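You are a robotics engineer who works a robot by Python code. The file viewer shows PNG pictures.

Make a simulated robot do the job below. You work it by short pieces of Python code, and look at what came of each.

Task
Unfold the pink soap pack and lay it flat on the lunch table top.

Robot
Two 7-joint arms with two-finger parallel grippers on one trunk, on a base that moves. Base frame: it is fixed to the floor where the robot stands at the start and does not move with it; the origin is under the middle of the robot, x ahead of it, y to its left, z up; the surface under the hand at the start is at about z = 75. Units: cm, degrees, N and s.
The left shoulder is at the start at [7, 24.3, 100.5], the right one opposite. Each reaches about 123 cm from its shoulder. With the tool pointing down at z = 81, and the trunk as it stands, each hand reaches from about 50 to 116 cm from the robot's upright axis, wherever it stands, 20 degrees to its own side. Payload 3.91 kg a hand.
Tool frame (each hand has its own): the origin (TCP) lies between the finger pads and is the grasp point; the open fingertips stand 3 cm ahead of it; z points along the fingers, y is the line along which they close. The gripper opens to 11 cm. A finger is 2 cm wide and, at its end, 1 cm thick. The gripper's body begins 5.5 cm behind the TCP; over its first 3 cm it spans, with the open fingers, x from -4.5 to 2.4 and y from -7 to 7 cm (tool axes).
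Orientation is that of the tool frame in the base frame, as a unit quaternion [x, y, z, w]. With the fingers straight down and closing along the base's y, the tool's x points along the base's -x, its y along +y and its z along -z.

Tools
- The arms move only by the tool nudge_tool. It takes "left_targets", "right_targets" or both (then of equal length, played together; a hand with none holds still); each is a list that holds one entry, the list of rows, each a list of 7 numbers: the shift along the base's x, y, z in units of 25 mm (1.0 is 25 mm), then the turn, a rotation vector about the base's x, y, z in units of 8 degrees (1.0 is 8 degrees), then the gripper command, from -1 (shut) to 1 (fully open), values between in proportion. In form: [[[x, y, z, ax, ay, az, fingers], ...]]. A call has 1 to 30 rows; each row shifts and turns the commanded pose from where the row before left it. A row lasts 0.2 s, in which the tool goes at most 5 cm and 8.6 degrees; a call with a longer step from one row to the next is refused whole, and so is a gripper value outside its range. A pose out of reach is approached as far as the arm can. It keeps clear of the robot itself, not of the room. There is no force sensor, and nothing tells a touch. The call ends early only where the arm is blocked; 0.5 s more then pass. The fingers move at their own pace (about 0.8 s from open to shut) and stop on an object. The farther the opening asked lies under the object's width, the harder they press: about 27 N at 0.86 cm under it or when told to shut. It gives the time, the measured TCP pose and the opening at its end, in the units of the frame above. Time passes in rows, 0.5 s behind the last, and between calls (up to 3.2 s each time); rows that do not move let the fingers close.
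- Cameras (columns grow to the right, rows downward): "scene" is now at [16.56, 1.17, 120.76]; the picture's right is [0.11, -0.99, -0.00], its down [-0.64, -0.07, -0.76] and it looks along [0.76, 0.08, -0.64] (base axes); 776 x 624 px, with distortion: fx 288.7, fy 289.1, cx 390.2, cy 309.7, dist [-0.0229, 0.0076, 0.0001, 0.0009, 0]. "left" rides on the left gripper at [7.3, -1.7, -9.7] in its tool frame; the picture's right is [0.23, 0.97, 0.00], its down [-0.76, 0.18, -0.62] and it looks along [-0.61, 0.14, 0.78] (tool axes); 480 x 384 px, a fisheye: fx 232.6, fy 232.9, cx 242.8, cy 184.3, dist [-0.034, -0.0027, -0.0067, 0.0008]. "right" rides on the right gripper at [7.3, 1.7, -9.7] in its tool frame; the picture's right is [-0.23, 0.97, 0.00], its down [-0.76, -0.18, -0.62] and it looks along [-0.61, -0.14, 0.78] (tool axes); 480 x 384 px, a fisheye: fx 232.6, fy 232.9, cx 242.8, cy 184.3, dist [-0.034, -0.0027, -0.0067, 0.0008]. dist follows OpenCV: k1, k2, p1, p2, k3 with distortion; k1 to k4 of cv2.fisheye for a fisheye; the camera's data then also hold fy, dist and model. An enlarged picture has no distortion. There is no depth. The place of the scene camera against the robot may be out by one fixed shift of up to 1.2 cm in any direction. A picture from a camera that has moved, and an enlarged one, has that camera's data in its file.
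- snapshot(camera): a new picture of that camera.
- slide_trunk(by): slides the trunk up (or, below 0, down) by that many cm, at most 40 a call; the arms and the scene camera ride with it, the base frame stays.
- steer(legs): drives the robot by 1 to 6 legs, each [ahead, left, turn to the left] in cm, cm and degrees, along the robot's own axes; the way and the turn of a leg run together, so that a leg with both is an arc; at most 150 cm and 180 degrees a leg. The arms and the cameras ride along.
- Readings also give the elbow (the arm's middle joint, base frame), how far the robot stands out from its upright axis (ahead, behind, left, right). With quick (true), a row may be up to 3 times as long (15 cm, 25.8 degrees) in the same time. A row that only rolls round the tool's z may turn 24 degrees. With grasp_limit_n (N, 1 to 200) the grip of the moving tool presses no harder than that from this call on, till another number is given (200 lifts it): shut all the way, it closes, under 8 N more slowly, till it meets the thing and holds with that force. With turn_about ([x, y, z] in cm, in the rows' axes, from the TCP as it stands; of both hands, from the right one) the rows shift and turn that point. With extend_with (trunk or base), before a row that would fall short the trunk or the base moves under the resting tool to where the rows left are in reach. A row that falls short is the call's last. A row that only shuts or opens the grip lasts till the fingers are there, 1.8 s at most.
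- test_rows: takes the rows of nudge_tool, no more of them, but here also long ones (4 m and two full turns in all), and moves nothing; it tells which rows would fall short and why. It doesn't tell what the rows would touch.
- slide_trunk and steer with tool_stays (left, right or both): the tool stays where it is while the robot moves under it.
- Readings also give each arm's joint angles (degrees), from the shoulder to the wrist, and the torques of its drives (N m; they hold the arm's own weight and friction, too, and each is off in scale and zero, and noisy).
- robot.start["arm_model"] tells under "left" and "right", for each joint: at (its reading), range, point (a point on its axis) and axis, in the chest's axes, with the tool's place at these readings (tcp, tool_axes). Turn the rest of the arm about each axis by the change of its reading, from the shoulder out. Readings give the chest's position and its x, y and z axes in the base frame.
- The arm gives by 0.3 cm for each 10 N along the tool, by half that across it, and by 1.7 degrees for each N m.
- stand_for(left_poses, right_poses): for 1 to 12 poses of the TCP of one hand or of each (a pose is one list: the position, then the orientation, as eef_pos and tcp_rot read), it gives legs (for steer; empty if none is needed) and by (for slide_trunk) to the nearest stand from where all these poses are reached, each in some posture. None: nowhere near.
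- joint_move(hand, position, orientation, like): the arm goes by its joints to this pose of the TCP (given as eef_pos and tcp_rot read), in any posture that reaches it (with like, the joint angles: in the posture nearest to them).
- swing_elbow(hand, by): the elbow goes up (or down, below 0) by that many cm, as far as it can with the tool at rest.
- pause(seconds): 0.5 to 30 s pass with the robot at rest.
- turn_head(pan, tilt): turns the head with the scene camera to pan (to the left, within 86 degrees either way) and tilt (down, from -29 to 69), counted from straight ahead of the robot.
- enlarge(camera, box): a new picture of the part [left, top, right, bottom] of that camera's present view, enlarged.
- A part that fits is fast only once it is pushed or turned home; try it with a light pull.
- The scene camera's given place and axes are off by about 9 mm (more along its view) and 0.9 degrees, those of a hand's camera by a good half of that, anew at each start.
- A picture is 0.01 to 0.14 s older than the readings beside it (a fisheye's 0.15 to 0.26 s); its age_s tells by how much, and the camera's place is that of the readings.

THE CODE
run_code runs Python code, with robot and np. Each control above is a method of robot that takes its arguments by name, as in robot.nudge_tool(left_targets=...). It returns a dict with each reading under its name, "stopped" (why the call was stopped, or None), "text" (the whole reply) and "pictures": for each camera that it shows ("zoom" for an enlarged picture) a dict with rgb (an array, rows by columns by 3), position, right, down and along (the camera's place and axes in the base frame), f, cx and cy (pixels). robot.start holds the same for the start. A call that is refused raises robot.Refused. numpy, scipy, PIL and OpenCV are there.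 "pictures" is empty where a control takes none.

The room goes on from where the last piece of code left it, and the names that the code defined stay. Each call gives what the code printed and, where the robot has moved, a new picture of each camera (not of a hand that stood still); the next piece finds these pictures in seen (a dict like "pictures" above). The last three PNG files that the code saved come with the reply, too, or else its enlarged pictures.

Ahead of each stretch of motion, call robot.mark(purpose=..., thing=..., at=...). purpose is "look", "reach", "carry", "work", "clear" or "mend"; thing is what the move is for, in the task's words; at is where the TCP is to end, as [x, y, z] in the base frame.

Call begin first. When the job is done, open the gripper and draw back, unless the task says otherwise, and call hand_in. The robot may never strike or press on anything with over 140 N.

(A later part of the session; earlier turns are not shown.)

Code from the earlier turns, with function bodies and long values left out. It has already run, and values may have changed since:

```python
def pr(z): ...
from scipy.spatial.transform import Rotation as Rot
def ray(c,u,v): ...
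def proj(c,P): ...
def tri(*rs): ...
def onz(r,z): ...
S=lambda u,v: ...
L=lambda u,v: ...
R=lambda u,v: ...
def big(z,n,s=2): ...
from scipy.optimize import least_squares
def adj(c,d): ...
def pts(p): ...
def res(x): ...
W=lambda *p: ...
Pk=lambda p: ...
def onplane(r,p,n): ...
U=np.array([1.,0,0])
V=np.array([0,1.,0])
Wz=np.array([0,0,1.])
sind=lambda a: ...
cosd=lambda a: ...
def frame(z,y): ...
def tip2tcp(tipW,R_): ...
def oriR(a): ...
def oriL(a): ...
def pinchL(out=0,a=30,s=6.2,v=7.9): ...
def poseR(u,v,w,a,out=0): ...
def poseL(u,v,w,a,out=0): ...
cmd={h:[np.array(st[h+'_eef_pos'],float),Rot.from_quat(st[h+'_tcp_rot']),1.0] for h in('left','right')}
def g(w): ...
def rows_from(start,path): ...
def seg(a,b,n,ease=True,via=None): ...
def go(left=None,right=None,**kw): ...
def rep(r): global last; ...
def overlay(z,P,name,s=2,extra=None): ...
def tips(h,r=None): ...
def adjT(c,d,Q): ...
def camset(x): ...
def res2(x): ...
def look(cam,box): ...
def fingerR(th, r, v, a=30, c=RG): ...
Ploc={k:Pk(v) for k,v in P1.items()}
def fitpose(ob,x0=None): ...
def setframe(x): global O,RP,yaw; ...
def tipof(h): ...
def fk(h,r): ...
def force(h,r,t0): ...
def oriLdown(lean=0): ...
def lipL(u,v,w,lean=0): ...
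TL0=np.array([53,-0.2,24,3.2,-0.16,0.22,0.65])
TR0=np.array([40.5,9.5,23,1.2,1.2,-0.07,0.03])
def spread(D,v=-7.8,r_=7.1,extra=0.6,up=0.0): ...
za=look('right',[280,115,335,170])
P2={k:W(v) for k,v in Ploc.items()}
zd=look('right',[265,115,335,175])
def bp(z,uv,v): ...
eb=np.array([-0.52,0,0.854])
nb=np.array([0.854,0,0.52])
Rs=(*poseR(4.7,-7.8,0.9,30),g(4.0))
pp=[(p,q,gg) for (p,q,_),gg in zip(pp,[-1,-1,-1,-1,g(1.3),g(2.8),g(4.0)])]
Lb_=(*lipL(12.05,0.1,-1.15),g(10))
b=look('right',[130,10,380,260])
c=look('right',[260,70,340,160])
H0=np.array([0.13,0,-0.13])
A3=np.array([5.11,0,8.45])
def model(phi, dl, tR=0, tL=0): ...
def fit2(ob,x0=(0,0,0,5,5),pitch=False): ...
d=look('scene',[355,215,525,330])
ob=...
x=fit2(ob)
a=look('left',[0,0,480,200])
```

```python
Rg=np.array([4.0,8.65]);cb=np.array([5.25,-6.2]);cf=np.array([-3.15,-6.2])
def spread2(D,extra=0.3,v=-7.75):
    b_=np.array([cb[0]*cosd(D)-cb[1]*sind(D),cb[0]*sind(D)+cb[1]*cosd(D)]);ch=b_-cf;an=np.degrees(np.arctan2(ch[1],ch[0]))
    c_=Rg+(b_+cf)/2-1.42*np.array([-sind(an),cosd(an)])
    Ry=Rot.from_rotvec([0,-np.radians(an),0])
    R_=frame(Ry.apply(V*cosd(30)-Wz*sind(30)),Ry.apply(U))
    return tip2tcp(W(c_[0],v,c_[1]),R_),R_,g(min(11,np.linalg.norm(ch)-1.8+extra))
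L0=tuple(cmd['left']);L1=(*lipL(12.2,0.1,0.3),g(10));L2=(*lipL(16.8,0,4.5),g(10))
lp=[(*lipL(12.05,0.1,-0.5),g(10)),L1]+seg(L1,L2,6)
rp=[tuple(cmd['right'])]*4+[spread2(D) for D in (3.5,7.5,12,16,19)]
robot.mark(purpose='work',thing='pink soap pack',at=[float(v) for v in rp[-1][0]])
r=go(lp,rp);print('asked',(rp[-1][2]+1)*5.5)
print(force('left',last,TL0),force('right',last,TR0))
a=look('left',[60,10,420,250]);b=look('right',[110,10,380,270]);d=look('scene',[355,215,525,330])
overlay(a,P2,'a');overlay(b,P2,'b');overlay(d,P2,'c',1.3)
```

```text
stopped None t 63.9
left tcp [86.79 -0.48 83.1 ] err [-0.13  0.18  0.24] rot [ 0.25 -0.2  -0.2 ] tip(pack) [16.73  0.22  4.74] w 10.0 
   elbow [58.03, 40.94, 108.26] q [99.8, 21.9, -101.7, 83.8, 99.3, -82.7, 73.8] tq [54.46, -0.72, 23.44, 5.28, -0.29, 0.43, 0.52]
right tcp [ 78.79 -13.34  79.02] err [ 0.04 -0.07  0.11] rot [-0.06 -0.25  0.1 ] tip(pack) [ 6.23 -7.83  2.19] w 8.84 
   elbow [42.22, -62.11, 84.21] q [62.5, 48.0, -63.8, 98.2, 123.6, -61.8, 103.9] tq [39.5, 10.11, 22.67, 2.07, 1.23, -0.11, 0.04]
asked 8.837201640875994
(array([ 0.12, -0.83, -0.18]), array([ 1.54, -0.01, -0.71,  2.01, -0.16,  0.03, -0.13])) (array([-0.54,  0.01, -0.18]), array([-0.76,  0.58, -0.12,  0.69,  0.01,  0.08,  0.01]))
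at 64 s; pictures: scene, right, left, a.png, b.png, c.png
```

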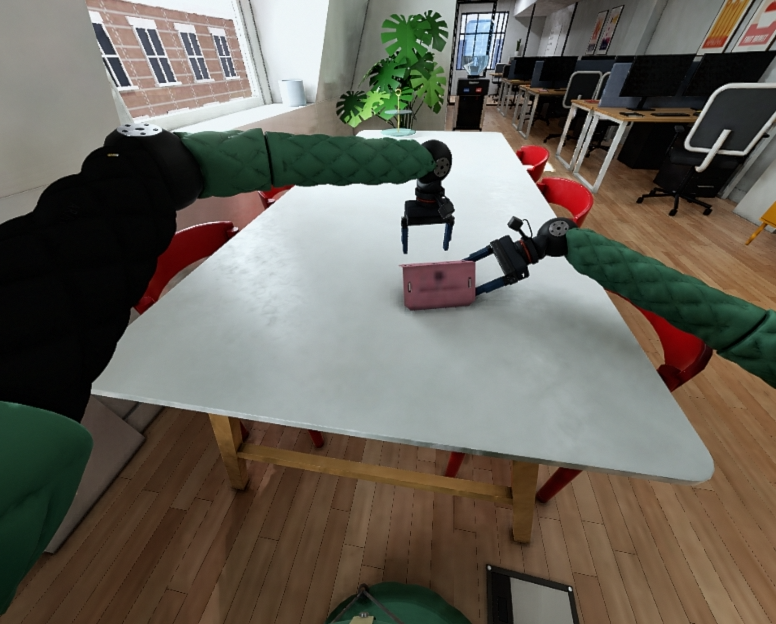

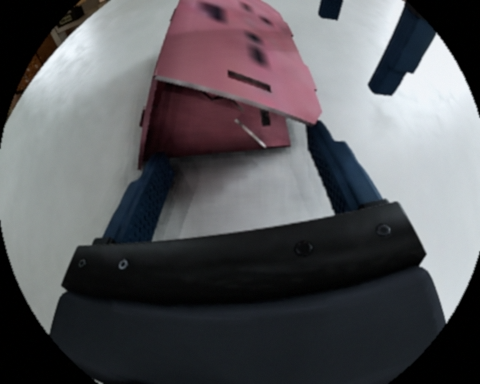

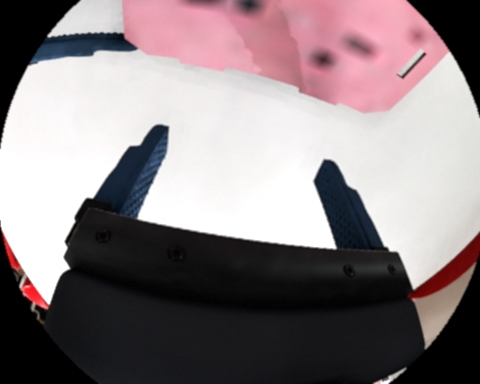

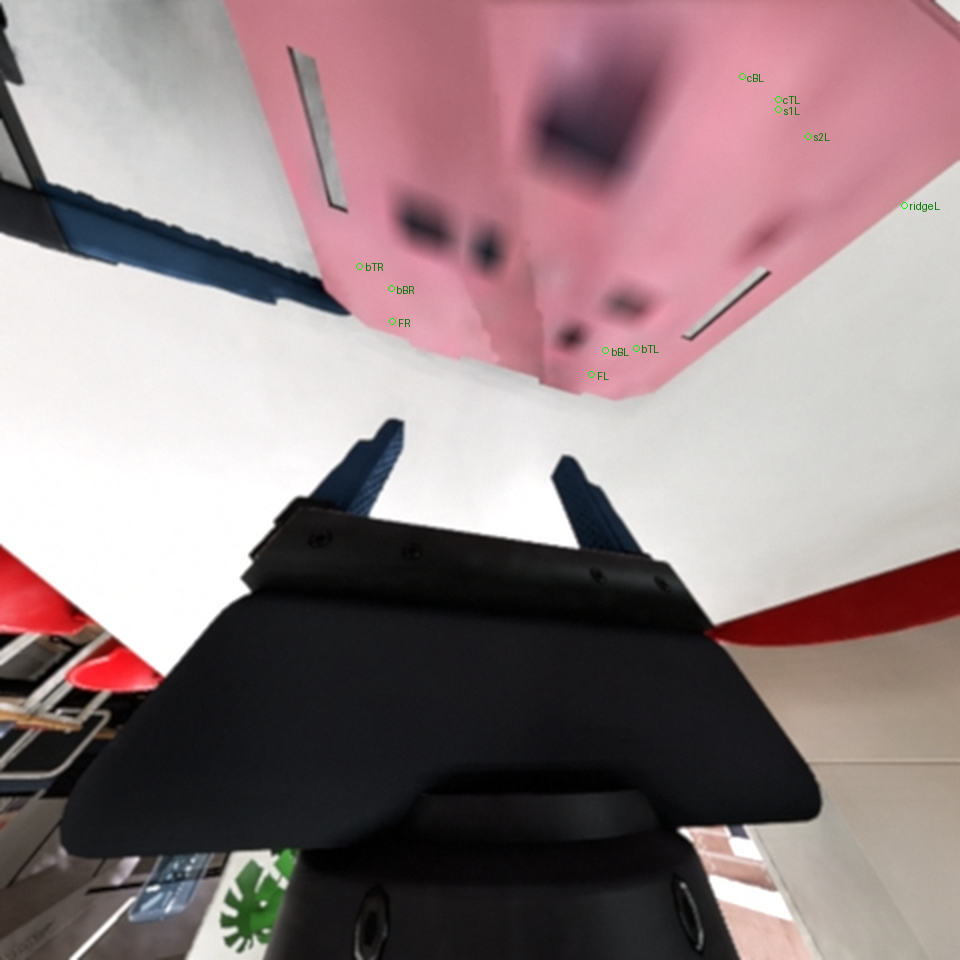

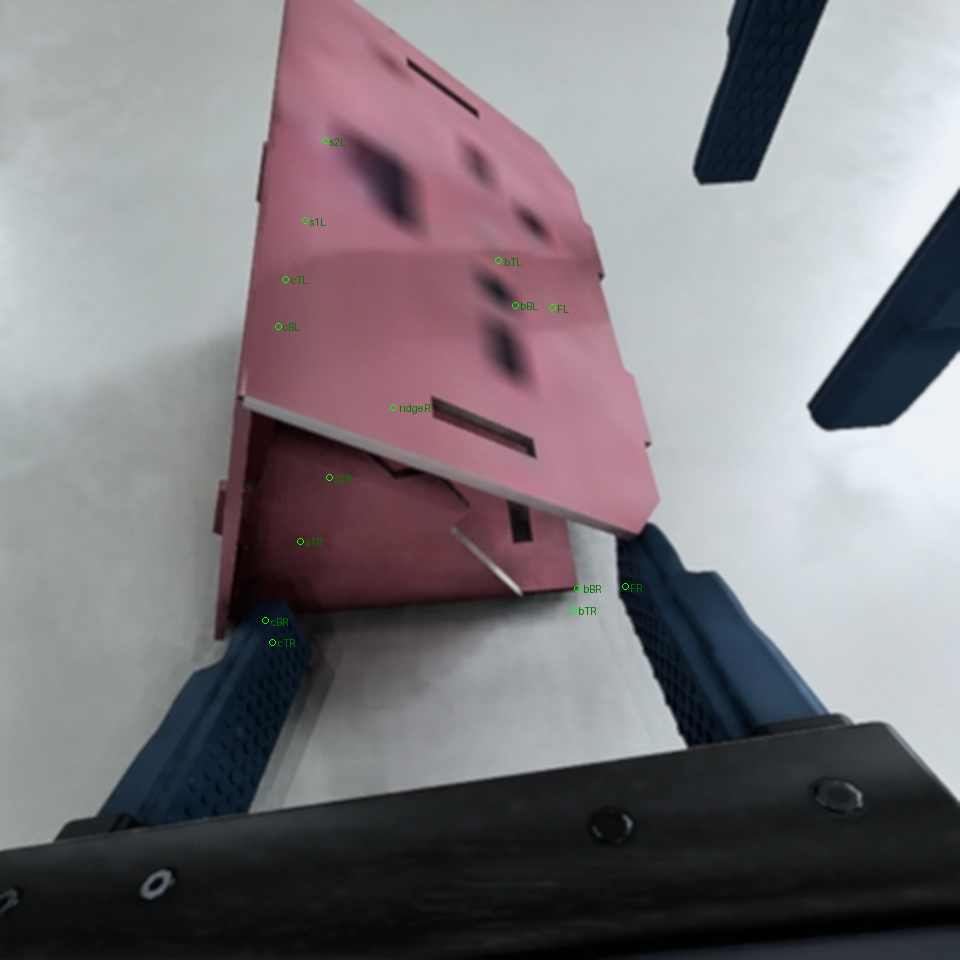

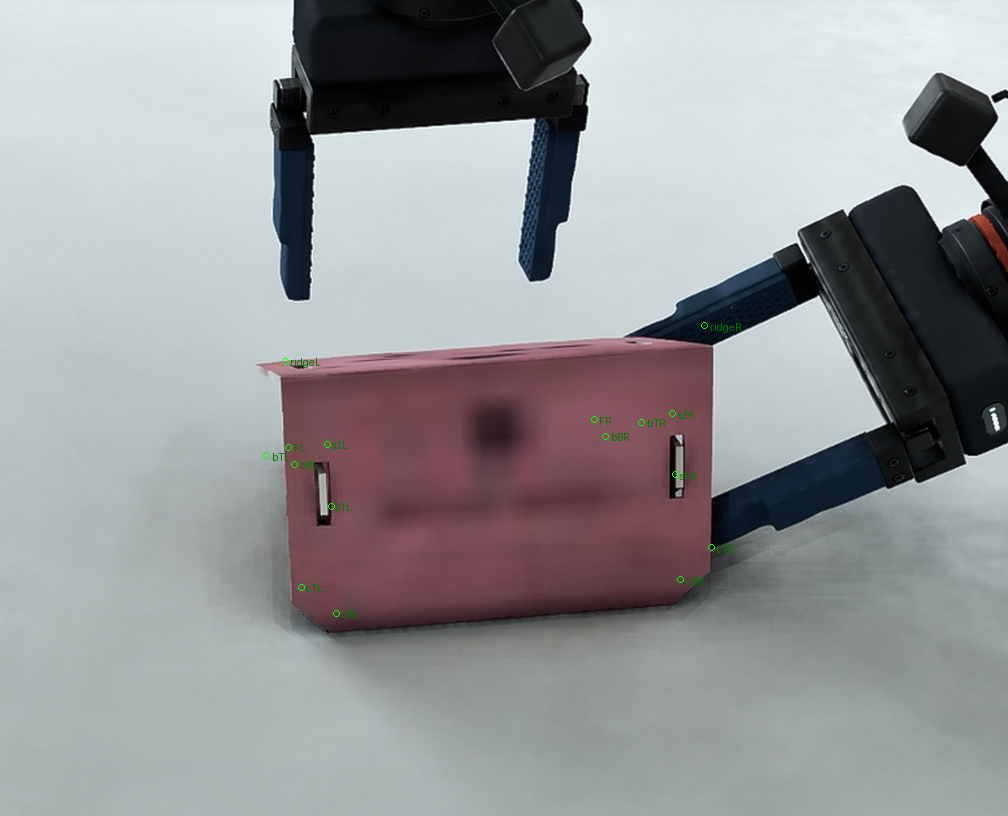

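```python
ob=[(b,2,'ridgeR',241,395),(b,2,'FR',577,586),(b,2,'bTR',637,533),(b,2,'bBR',659,499),(b,2,'bBL',572,182),(b,2,'bTL',541,146),(b,2,'cTR',216,637),
(a,2,'bTR',326,289),(a,2,'bBR',369,326),(a,2,'bBL',617,399),(a,2,'bTL',654,392),
(d,1.3,'ridgeL',281,377),(d,1.3,'ridgeR',713,346),(d,1.3,'cTL',291,603),(d,1.3,'cBL',329,631),(d,1.3,'cBR',675,605),(d,1.3,'cTR',711,571),(d,1.3,'bTL',256,365)]
x=fit2(ob,(-1,0,-2,3,30));print(x)
setframe([x[0],x[1],0,0,0,x[2]]);PH,DL=x[3],x[4];print(model(PH,DL))
print({k:Pk(v) for k,v in tips('right').items()},tipof('left'))
big(look('right',[285,95,345,155]),'a');big(look('left',[105,20,165,80]),'b');big(look('right',[130,130,190,190]),'c')
```

```text
res [  5. -13.   2.   2.   1.  -4.   1.  -1.   4.   3.   5.  -1.  -0.  -6.
   3.  -5.  -1.  -5.   1.  -2.   1.  -3.   1.  -0.   4.   3.   2.   2.
  -1.   0.   5.   0.   3.   3.   4.   3.]
[-1.27  0.54 -2.16  4.09 26.35]
frame [69.22 -4.36 75.36] 11.364477241101394
{'ridgeL': array([4.47, 8.38, 8.95]), 'cBL': array([0.  , 7.05, 0.  ]), 'cTL': array([0.52, 8.38, 1.05]), 'FL': array([11.72,  7.05,  0.  ]), 'bTL': array([11.95,  8.38,  4.75]), 'bBL': array([12.96,  7.05,  4.19]), 's1L': array([1.9 , 6.96, 3.81]), 's2L': array([2.99, 6.96, 5.98]), 'ridgeR': array([ 4.47, -8.38,  8.95]), 'cBR': array([-0.  , -7.05,  0.  ]), 'cTR': array([ 0.52, -8.38,  1.05]), 'FR': array([11.72, -7.05,  0.  ]), 'bTR': array([11.95, -8.38,  4.75]), 'bBR': array([12.96, -7.05,  4.19]), 's1R': array([ 1.9 , -6.96,  3.81]), 's2R': array([ 2.99, -6.96,  5.98])}
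{'r0': array([ 2.31, -7.8 ,  1.94]), 'r1': array([ 3.29, -7.76,  2.14]), 'r2': array([11.94, -7.41,  3.93]), 'r3': array([12.92, -7.38,  4.13])} [18.    0.36  4.74]
at 64 s; pictures: a.png, b.png, c.png
```

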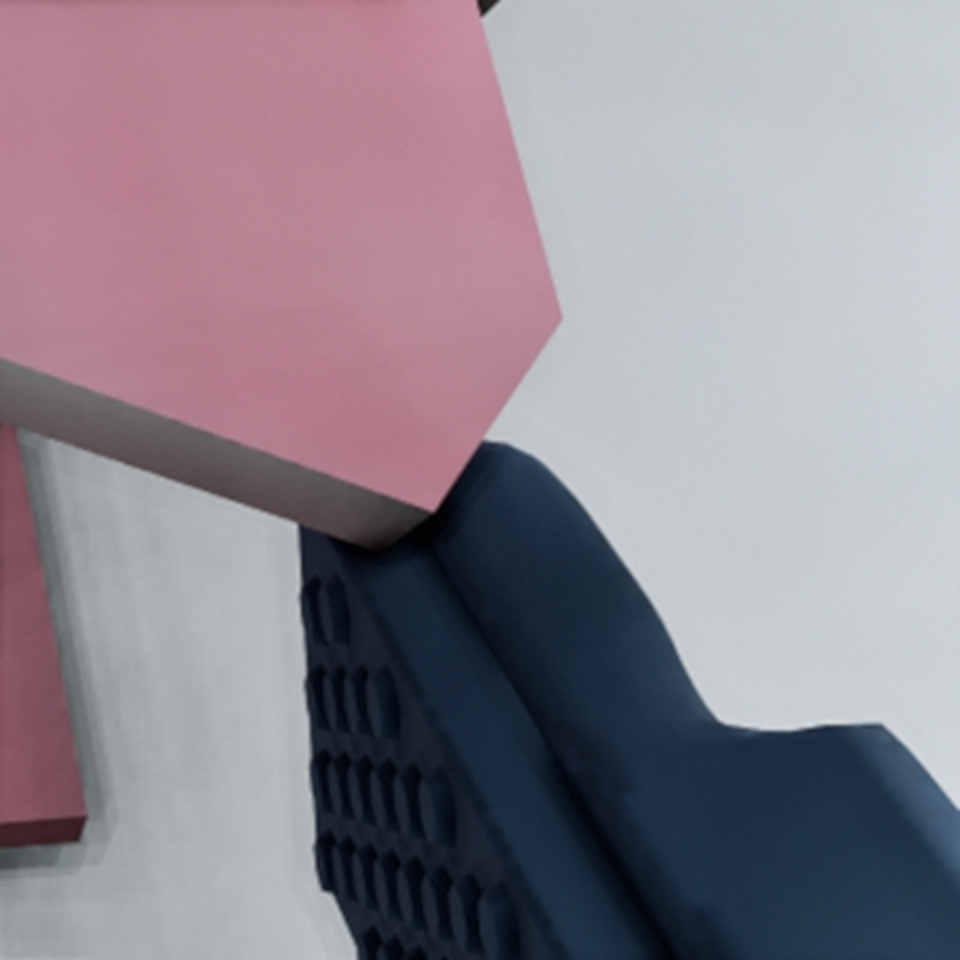

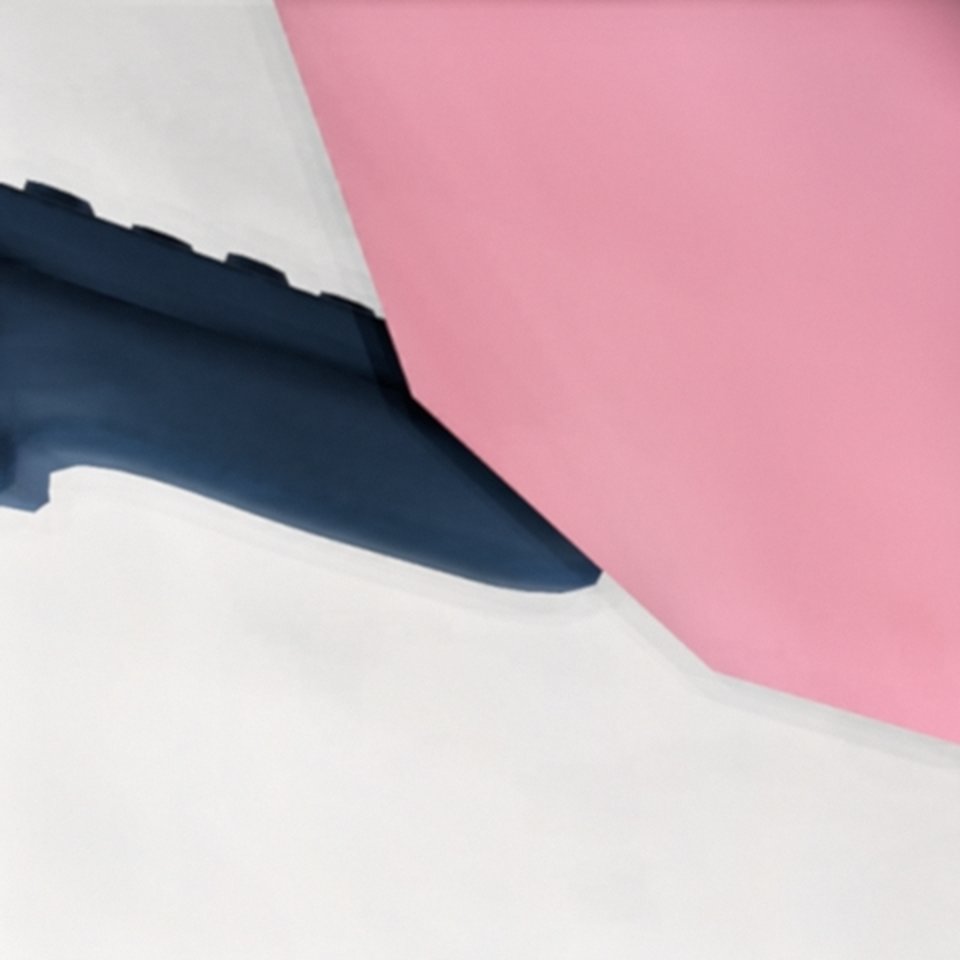

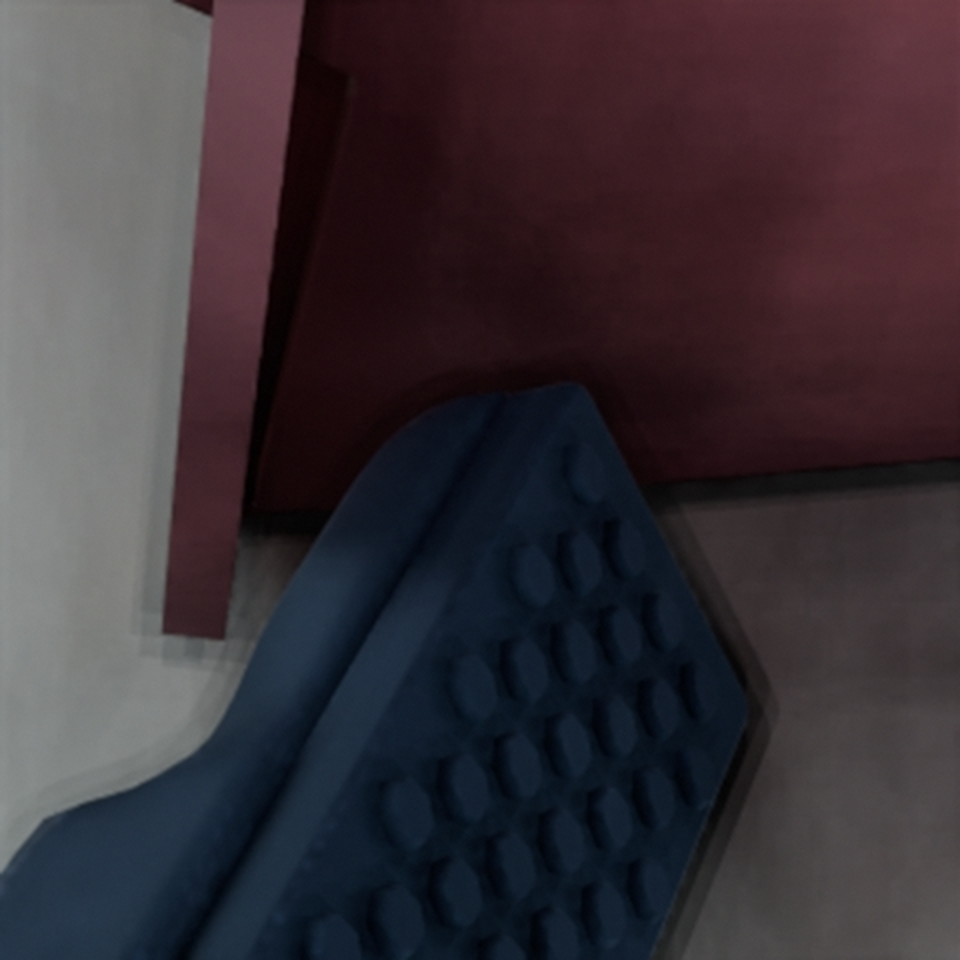

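```python
Mx=model(PH,DL);RG=(Rot.from_rotvec([0,-np.radians(PH),0]).apply(A3-H0)+H0)[[0,2]];print(RG)
def openR(th,r_,v,w,roll):
    p,Q=fingerR(th,r_,v,30,RG)
    tip=Pk(p+3*Q.apply([0,0,1]))
    Ry=Rot.from_rotvec([0,-np.radians(roll),0]);Qn=frame(Ry.apply(V*cosd(30)-Wz*sind(30)),Ry.apply(U))
    corner=tip+np.array([1,0,1.45]);tip=corner-Ry.apply([1+w/2,0,1.45])
    return tip2tcp(W(tip),Qn),Qn,g(w)
rp=[openR(*a_) for a_ in [(-29,8.0,-7.95,7.8,11),(-28.5,7.2,-7.9,6.7,10),(-27,6.8,-7.9,5.6,8.5),(-25,6.6,-7.9,4.5,7),(-23,6.6,-7.9,3.4,5),(-20,6.6,-7.9,2.3,3.5),(-17,6.7,-7.9,1.2,2),(-14,6.8,-7.85,0,1),(-11,7,-7.7,0,0),(-9,7,-7.5,0,0)]]
print(tipof('right'))
for p_ in rp: print(Pk(p_[0]+3*p_[1].apply([0,0,1])))
L0=tuple(cmd['left']);L1=(*lipL(14.2,0,3.3,-55),g(9));L2=(*lipL(11.6,0,1.7,-55),g(9));L3=(*lipL(10.5,0,0,-55),g(9))
lp=seg(L0,L1,10,via=lipL(18,0,4,-30)[0])+seg(L1,L2,3)
for p_ in lp: Q=p_[1];print(Pk(p_[0]+3*Q.apply([0,0,1])),'cam',Pk(p_[0]+Q.apply([7.3,-1.7,-9.7])),'low',Pk(p_[0]+Q.apply([-4.5,0,-5.5])))
print(np.abs(np.array(rows_from(cmd['left'],lp))).max(0))
t=robot.test_rows(left_targets=[rows_from(cmd['left'],lp+[L3])]);print(t['text'])
```

```text
[4.48 8.78]
[ 7.81 -8.08  2.19]
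[ 7.16 -7.95  2.3 ]
[ 7.   -7.9   2.88]
[ 7.26 -7.9   3.41]
[ 7.73 -7.9   3.85]
[ 8.37 -7.9   4.21]
[ 9.09 -7.9   4.63]
[ 9.89 -7.9   5.  ]
[10.74 -7.85  5.34]
[11.06 -7.7   5.6 ]
[11.15 -7.5   5.74]
[18.06  0.12  4.39] cam [11.62 -1.82 17.51] low [23.07  0.29 12.6 ]
[17.98  0.1   4.24] cam [12.66 -1.81 17.86] low [23.66  0.26 12.  ]
[17.79  0.07  4.08] cam [13.88 -1.79 18.18] low [24.24  0.23 11.22]
[17.49  0.04  3.92] cam [15.18 -1.77 18.37] low [24.7   0.19 10.28]
[17.05  0.02  3.77] cam [16.47 -1.76 18.4 ] low [24.96  0.15  9.23]
[16.5   0.01  3.63] cam [17.66 -1.74 18.23] low [25.01  0.11  8.12]
[15.88 -0.    3.52] cam [18.67 -1.73 17.9 ] low [24.84  0.07  7.01]
[15.24 -0.    3.42] cam [19.47 -1.71 17.45] low [24.51  0.04  5.99]
[14.66 -0.    3.35] cam [20.05 -1.71 16.97] low [24.11  0.02  5.12]
[14.2  0.   3.3] cam [20.42 -1.7  16.56] low [23.74 -0.    4.49]
[13.43  0.    2.83] cam [19.65 -1.7  16.09] low [22.97 -0.    4.02]
[12.37  0.    2.17] cam [18.59 -1.7  15.44] low [21.91 -0.    3.36]
[11.6  0.   1.7] cam [17.82 -1.7  14.96] low [21.14 -0.    2.89]
[0.42 0.08 0.26 0.18 0.83 0.03 0.81]
every row is in reach
at 64 s; pictures: scene
```

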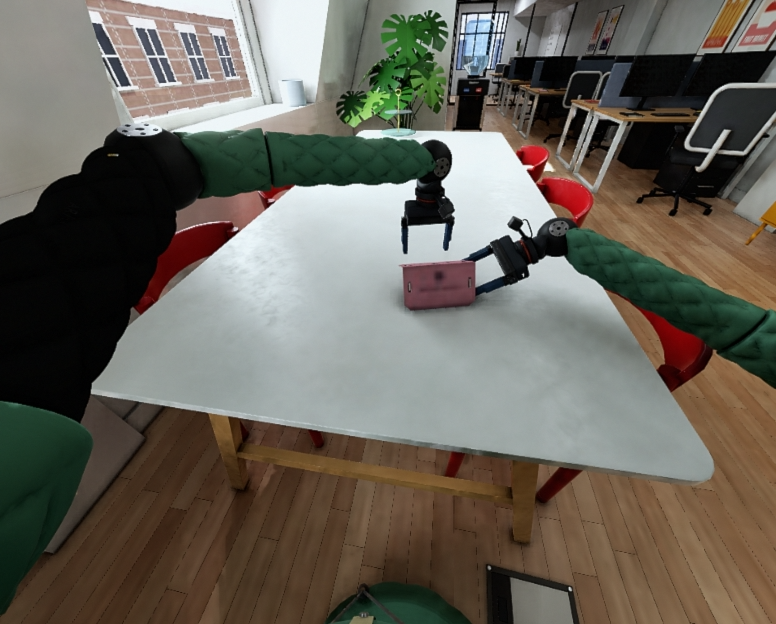

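```python
robot.mark(purpose='work',thing='pink soap pack',at=[float(v) for v in rp[-1][0]])
r=go(lp,rp)
P2={k:W(v) for k,v in model(PH,46).items()}
a=look('left',[100,30,400,250]);b=look('right',[90,10,360,270]);d=look('scene',[355,205,525,330])
overlay(a,P2,'a');overlay(b,P2,'b');overlay(d,P2,'c',1.3)
```

```text
stopped None t 66.9
left tcp [82.98 -1.3  79.14] err [-0.03  0.29  0.36] rot [ 0.19 -0.05  0.18] tip(pack) [11.63  0.29  2.06] w 9.01 
   elbow [60.17, 35.01, 97.27] q [87.0, 15.4, -95.7, 61.4, 137.8, -110.9, 63.8] tq [56.3, -0.16, 22.43, 5.28, 0.65, 0.01, 0.54]
right tcp [ 82.07 -12.17  82.71] err [-0.08 -0.11  0.11] rot [-0.1  -0.22  0.04] tip(pack) [11.06 -7.59  5.84] w 0.01 
   elbow [45.76, -59.24, 86.31] q [67.9, 44.1, -65.4, 92.0, 126.5, -67.9, 114.7] tq [42.02, 7.36, 23.26, 1.28, 1.28, -0.09, 0.04]
at 67 s; pictures: scene, right, left, a.png, b.png, c.png
```

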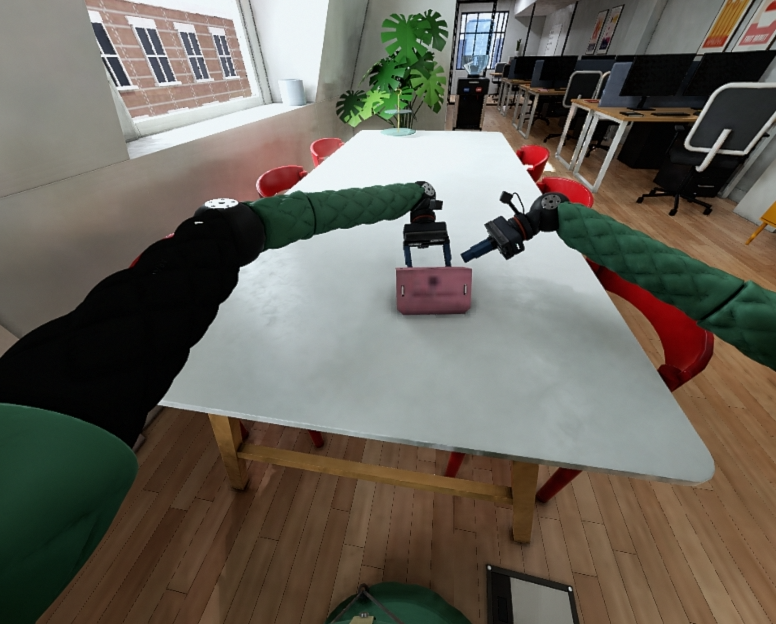

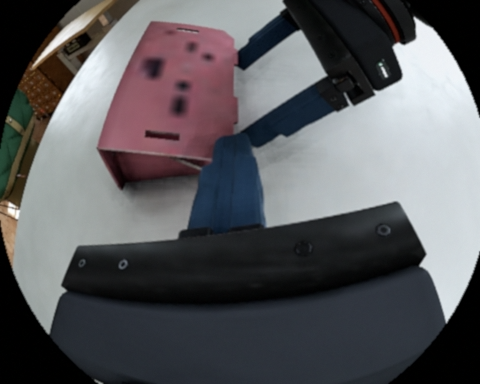

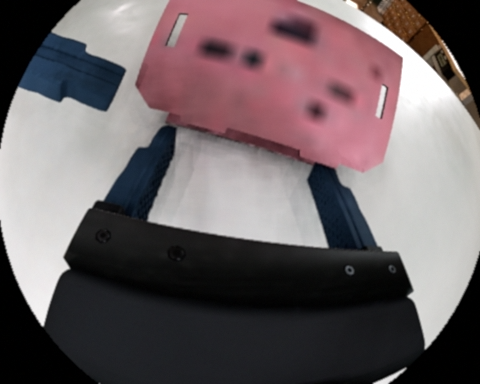

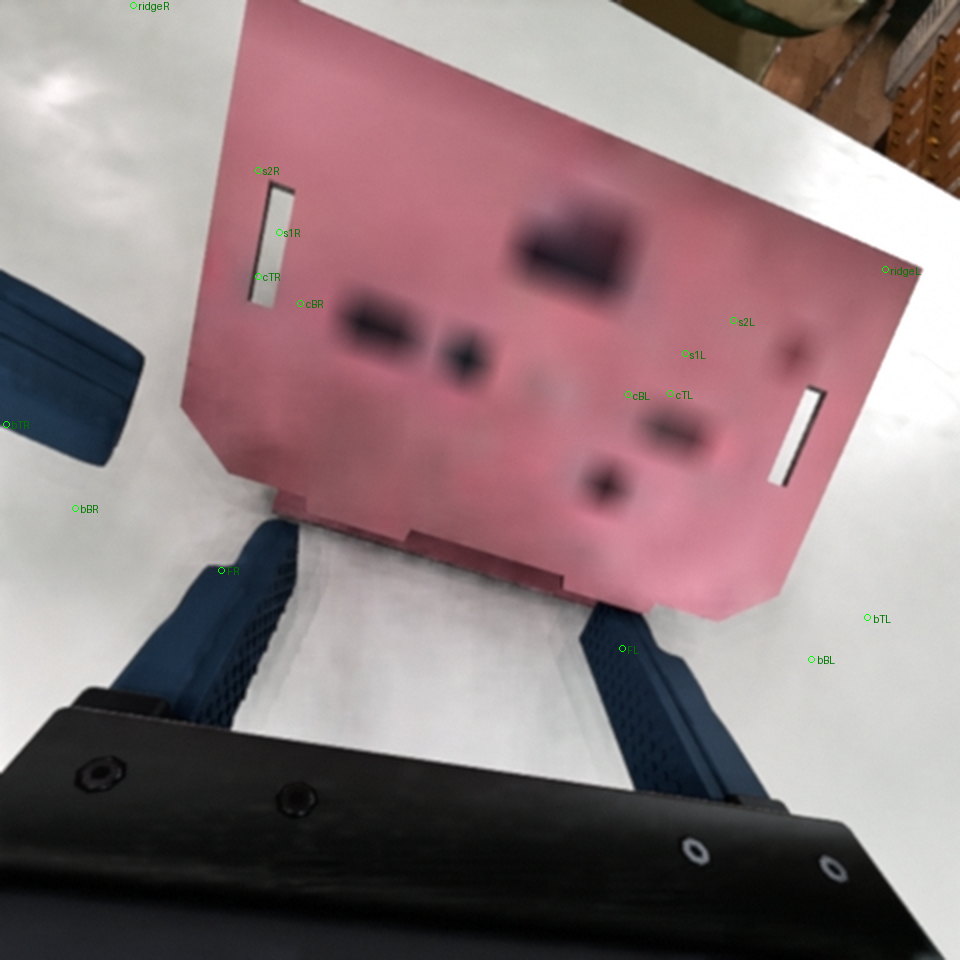

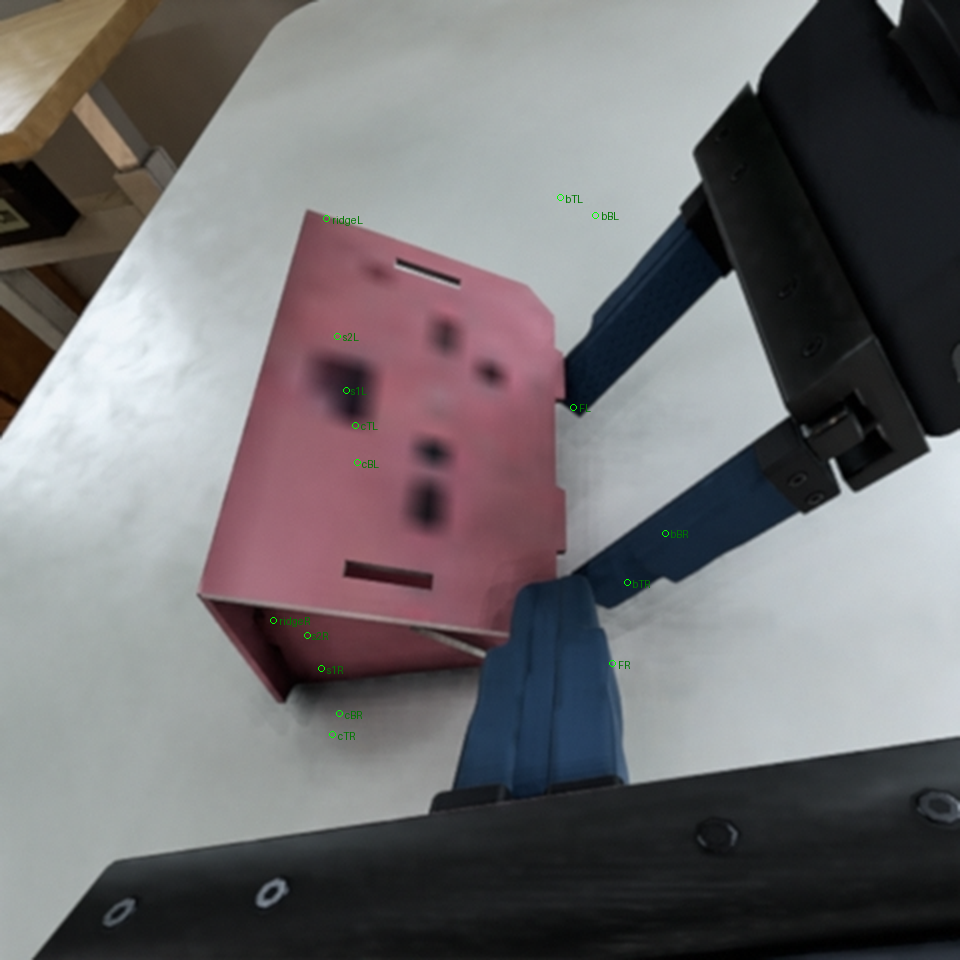

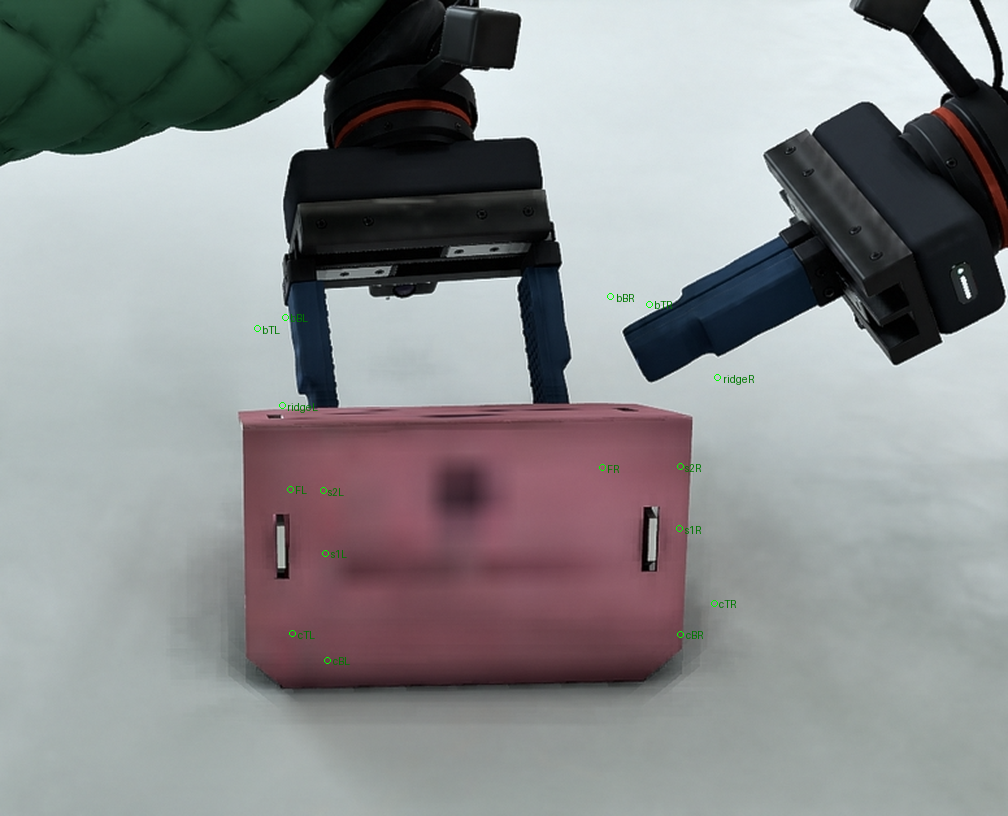

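```python
ob=[(b,2,'ridgeR',200,592),(b,2,'ridgeL',308,211),(b,2,'bBL',554,315),(b,2,'bTL',528,286),
(a,2,'bTR',181,405),(a,2,'bBR',229,471),(a,2,'bBL',717,621),(a,2,'bTL',780,594),(a,2,'ridgeL',922,270),(a,2,'FR',273,511),
(d,1.3,'ridgeL',243,425),(d,1.3,'ridgeR',692,417),(d,1.3,'cTL',247,658),(d,1.3,'cBL',281,687),(d,1.3,'cBR',646,680),(d,1.3,'cTR',682,649),(d,1.3,'bTL',238,412)]
x=fit2(ob,(-2,1,-2,3,26));print(x)
setframe([x[0],x[1],0,0,0,x[2]]);PH,DL=x[3],x[4];Mx=model(PH,DL);print({k:Mx[k] for k in('ridgeR','bTR','bBR')})
print(tipof('right'),tipof('left'))
```

```text
res [ 2. -5.  2. -3.  2. -1.  2. -1.  3.  1.  0. -0.  5. -0. -1.  1.  3. -3.
 -1. -4.  2.  0.  3.  1.  0. -1.  1. -1.  4.  1.  4.  2.  4.  3.]
[-1.96  1.99 -5.12  2.17 27.79]
frame [66.91 -2.8  75.36] 6.241552475620261
{'ridgeR': array([ 4.78, -8.38,  8.8 ]), 'bTR': array([12.21, -8.38,  4.54]), 'bBR': array([13.22, -7.05,  3.97])}
[13.82 -8.38  5.84] [13.69 -0.48  2.06]
at 67 s; pictures: none, as the robot has not moved
```

```python
R0=tuple(cmd['right']);R1=(*poseR(11.2,-9.6,1.9,30),-1);R2=(*poseR(10.9,-5.6,1.15,30),-1);R3=(*poseR(10.9,-5.55,0.0,30),-1)
rp=seg(R0,R1,5,via=poseR(14,-12,3.6,30)[0])+seg(R1,R2,4)+seg(R2,R3,3)
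L1=(*lipL(13.1,0.2,1.5,-55),g(4.4))
robot.mark(purpose='reach',thing='pink soap pack',at=[float(v) for v in R3[0]])
r=go(seg(cmd['left'],L1,5),rp)
print(force('right',last,TR0+[1,0,0.3,0,0,0,0]))
P2={k:W(v) for k,v in Mx.items()}
a=look('left',[100,30,400,250]);b=look('right',[90,10,360,270]);d=look('scene',[355,205,525,330])
overlay(a,P2,'a');overlay(b,P2,'b');overlay(d,P2,'c',1.3)
```

```text
stopped None t 69.7
left tcp [82.22 -0.7  78.86] err [-0.14  0.21  0.28] rot [-0.03 -0.38  0.12] tip(pack) [13.    0.41  1.76] w 4.38 
   elbow [59.74, 34.61, 97.64] q [87.6, 14.9, -97.3, 61.6, 136.7, -113.5, 59.5] tq [57.15, 0.05, 20.12, 5.43, 0.5, -0.1, 0.91]
right tcp [78.72 -9.79 77.66] err [ 0.09 -0.08  0.8 ] rot [ 0.59 -0.18  0.28] tip(pack) [10.97 -5.62  0.83] w 0.01 
   elbow [43.3, -60.81, 84.05] q [63.7, 46.0, -67.1, 98.4, 122.2, -57.9, 118.4] tq [29.18, 9.68, 13.23, -1.2, -0.92, -1.28, -0.02]
(array([  0.93,   1.94, -16.17]), array([-1.03,  0.36, -0.11,  0.05,  0.07,  0.06, -0.05]))
at 70 s; pictures: scene, right, left, a.png, b.png, c.png
```

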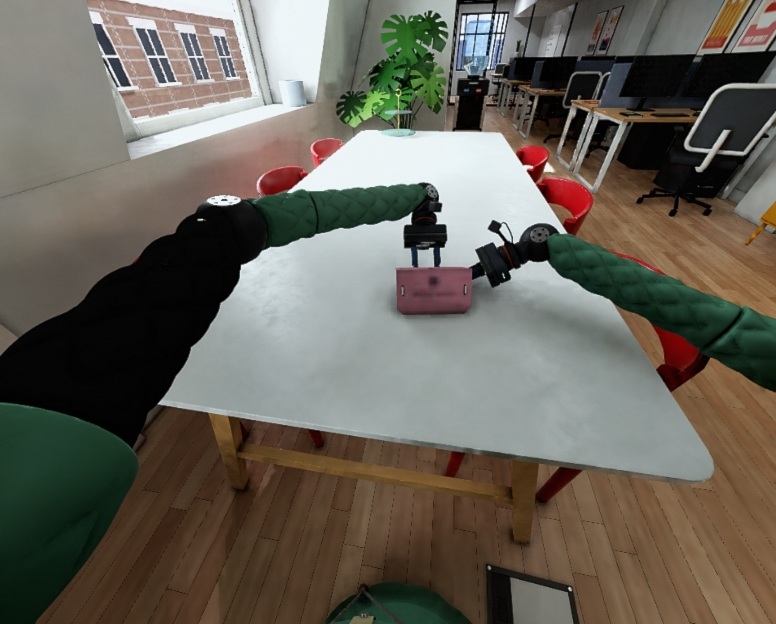

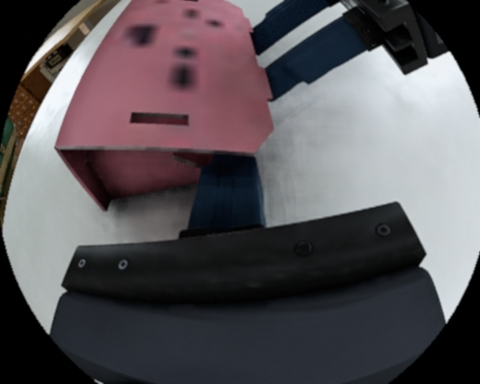

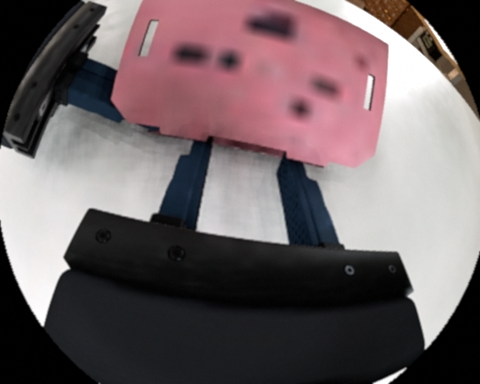

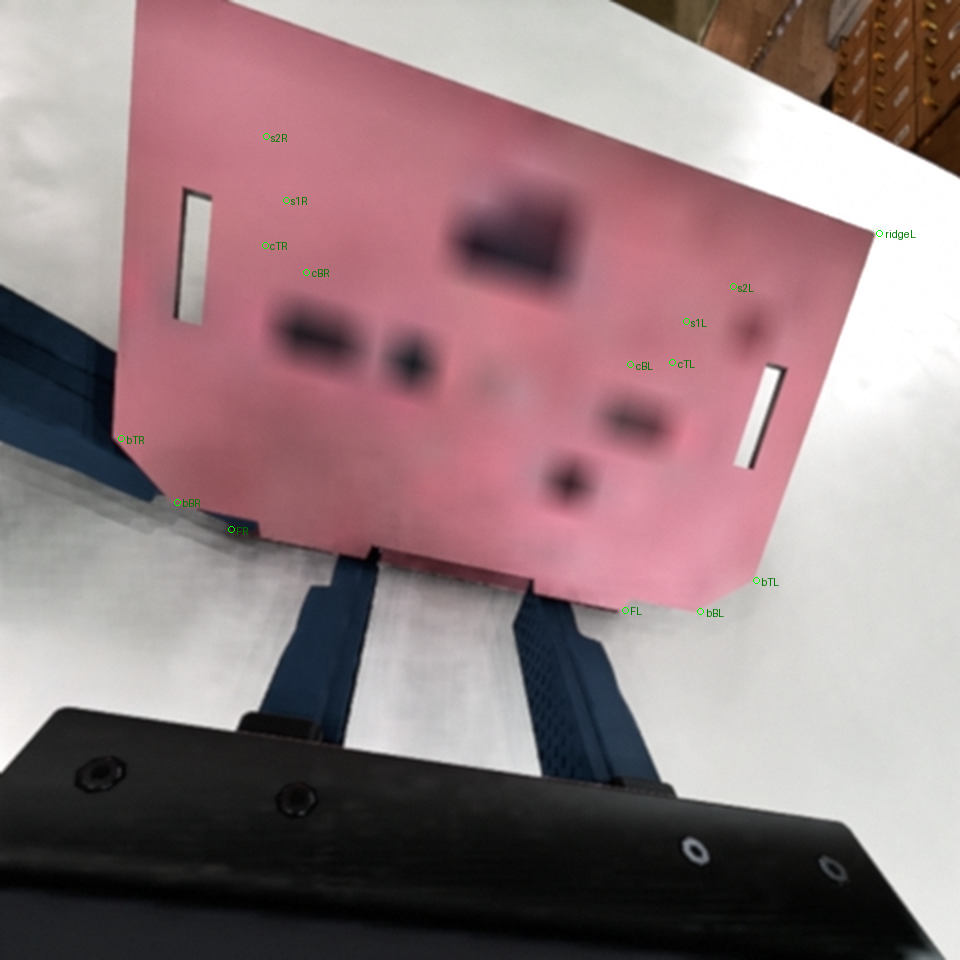

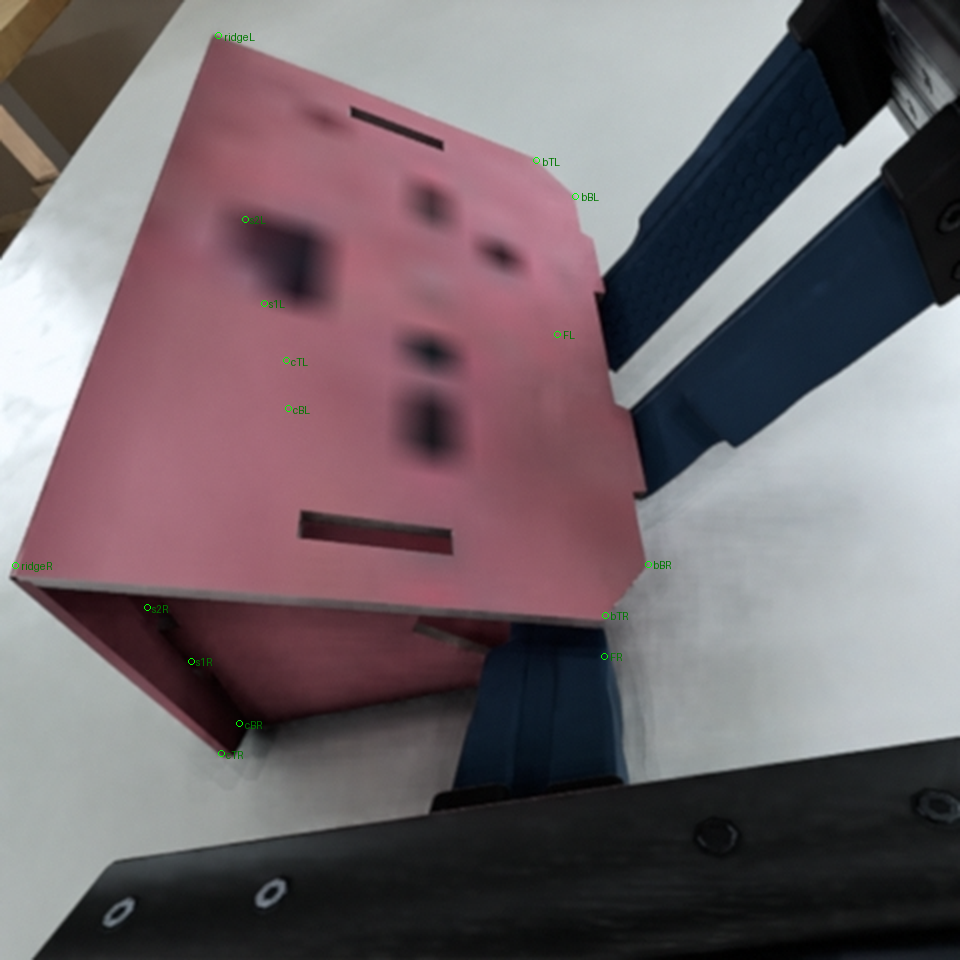

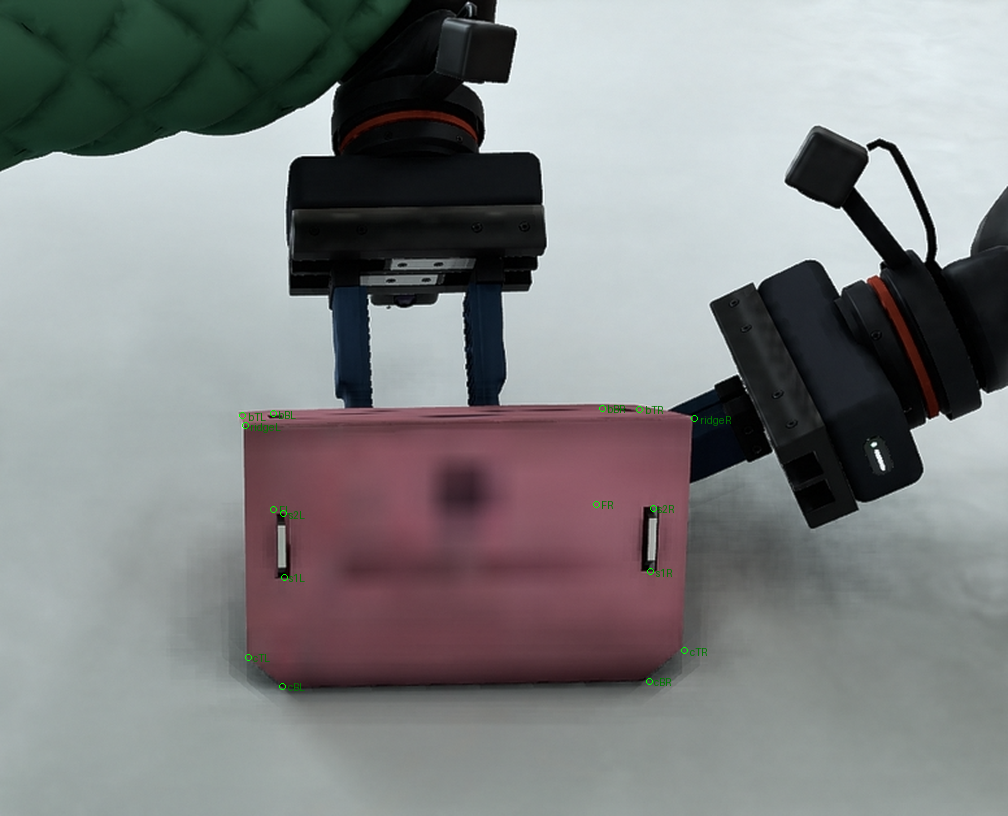

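```python
Hh=H0[[0,2]]
def pushL(psi,beta,r_=13.64,e=2.3,w=4.4,v=0.1):
    E=Hh+r_*np.array([cosd(psi),sind(psi)]);d_=np.array([cosd(beta),sind(beta)]);n_=np.array([-sind(beta),cosd(beta)])
    t=E-e*d_-n_
    return (*lipL(t[0],v,t[1],beta-90),g(w))
lp=[pushL(*a_) for a_ in [(15.5,35,13.64,1.6),(18,36,13.64,2.1),(22,39),(27,43),(33,48),(40,54),(47,60),(54,66),(61,72),(67,77),(72,81),(75,83)]]
for p_ in lp: print(Pk(p_[0]+3*p_[1].apply([0,0,1])))
robot.mark(purpose='work',thing='pink soap pack',at=[float(v) for v in lp[-1][0]])
r=go(lp)
print(force('left',last,TL0),force('right',last,TR0+[1,0,0.3,0,0,0,0]))
P2={k:W(v) for k,v in model(PH+59,DL).items()}
a=look('left',[60,10,420,250]);b=look('right',[20,0,360,300]);d=look('scene',[345,195,535,350])
overlay(a,P2,'a');overlay(b,P2,'b');overlay(d,P2,'c',1.3)
```

```text
[12.54  0.1   1.78]
[11.99  0.1   2.04]
[11.62  0.1   2.76]
[11.28  0.1   3.76]
[10.77  0.1   4.92]
[10.04  0.1   6.19]
[9.15 0.1  7.35]
[8.13 0.1  8.4 ]
[6.98 0.1  9.3 ]
[5.92 0.1  9.96]
[ 4.97  0.1  10.41]
[ 4.37  0.1  10.64]
stopped None t 72.4
left tcp [71.57 -2.06 89.37] err [-0.04  0.12  0.39] rot [ 0.16 -0.45 -0.28] tip(pack) [ 4.37  0.23 11.03] w 4.38 
   elbow [55.43, 45.33, 112.14] q [104.3, 26.8, -98.3, 102.3, 108.1, -86.5, 79.7] tq [48.91, 0.01, 23.79, 2.66, 0.12, 0.34, 0.69]
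right tcp [78.76 -9.8  77.65] err [ 0.13 -0.09  0.79] rot [ 0.73 -0.15 -0.08] tip(pack) [11.03 -5.63  0.82] w 0.01 
   elbow [43.58, -60.57, 83.73] q [63.7, 45.9, -67.0, 98.3, 122.4, -58.0, 118.4] tq [29.44, 9.39, 13.72, -1.26, -0.91, -1.18, -0.06]
(array([-0.79, -0.49, -2.38]), array([-2.49,  0.88,  0.86, -1.22,  0.14,  0.04,  0.04])) (array([  1.28,   2.16, -15.79]), array([-1.1 ,  0.23,  0.1 ,  0.  ,  0.06,  0.04, -0.09]))
at 72 s; pictures: scene, left, a.png, b.png, c.png
```

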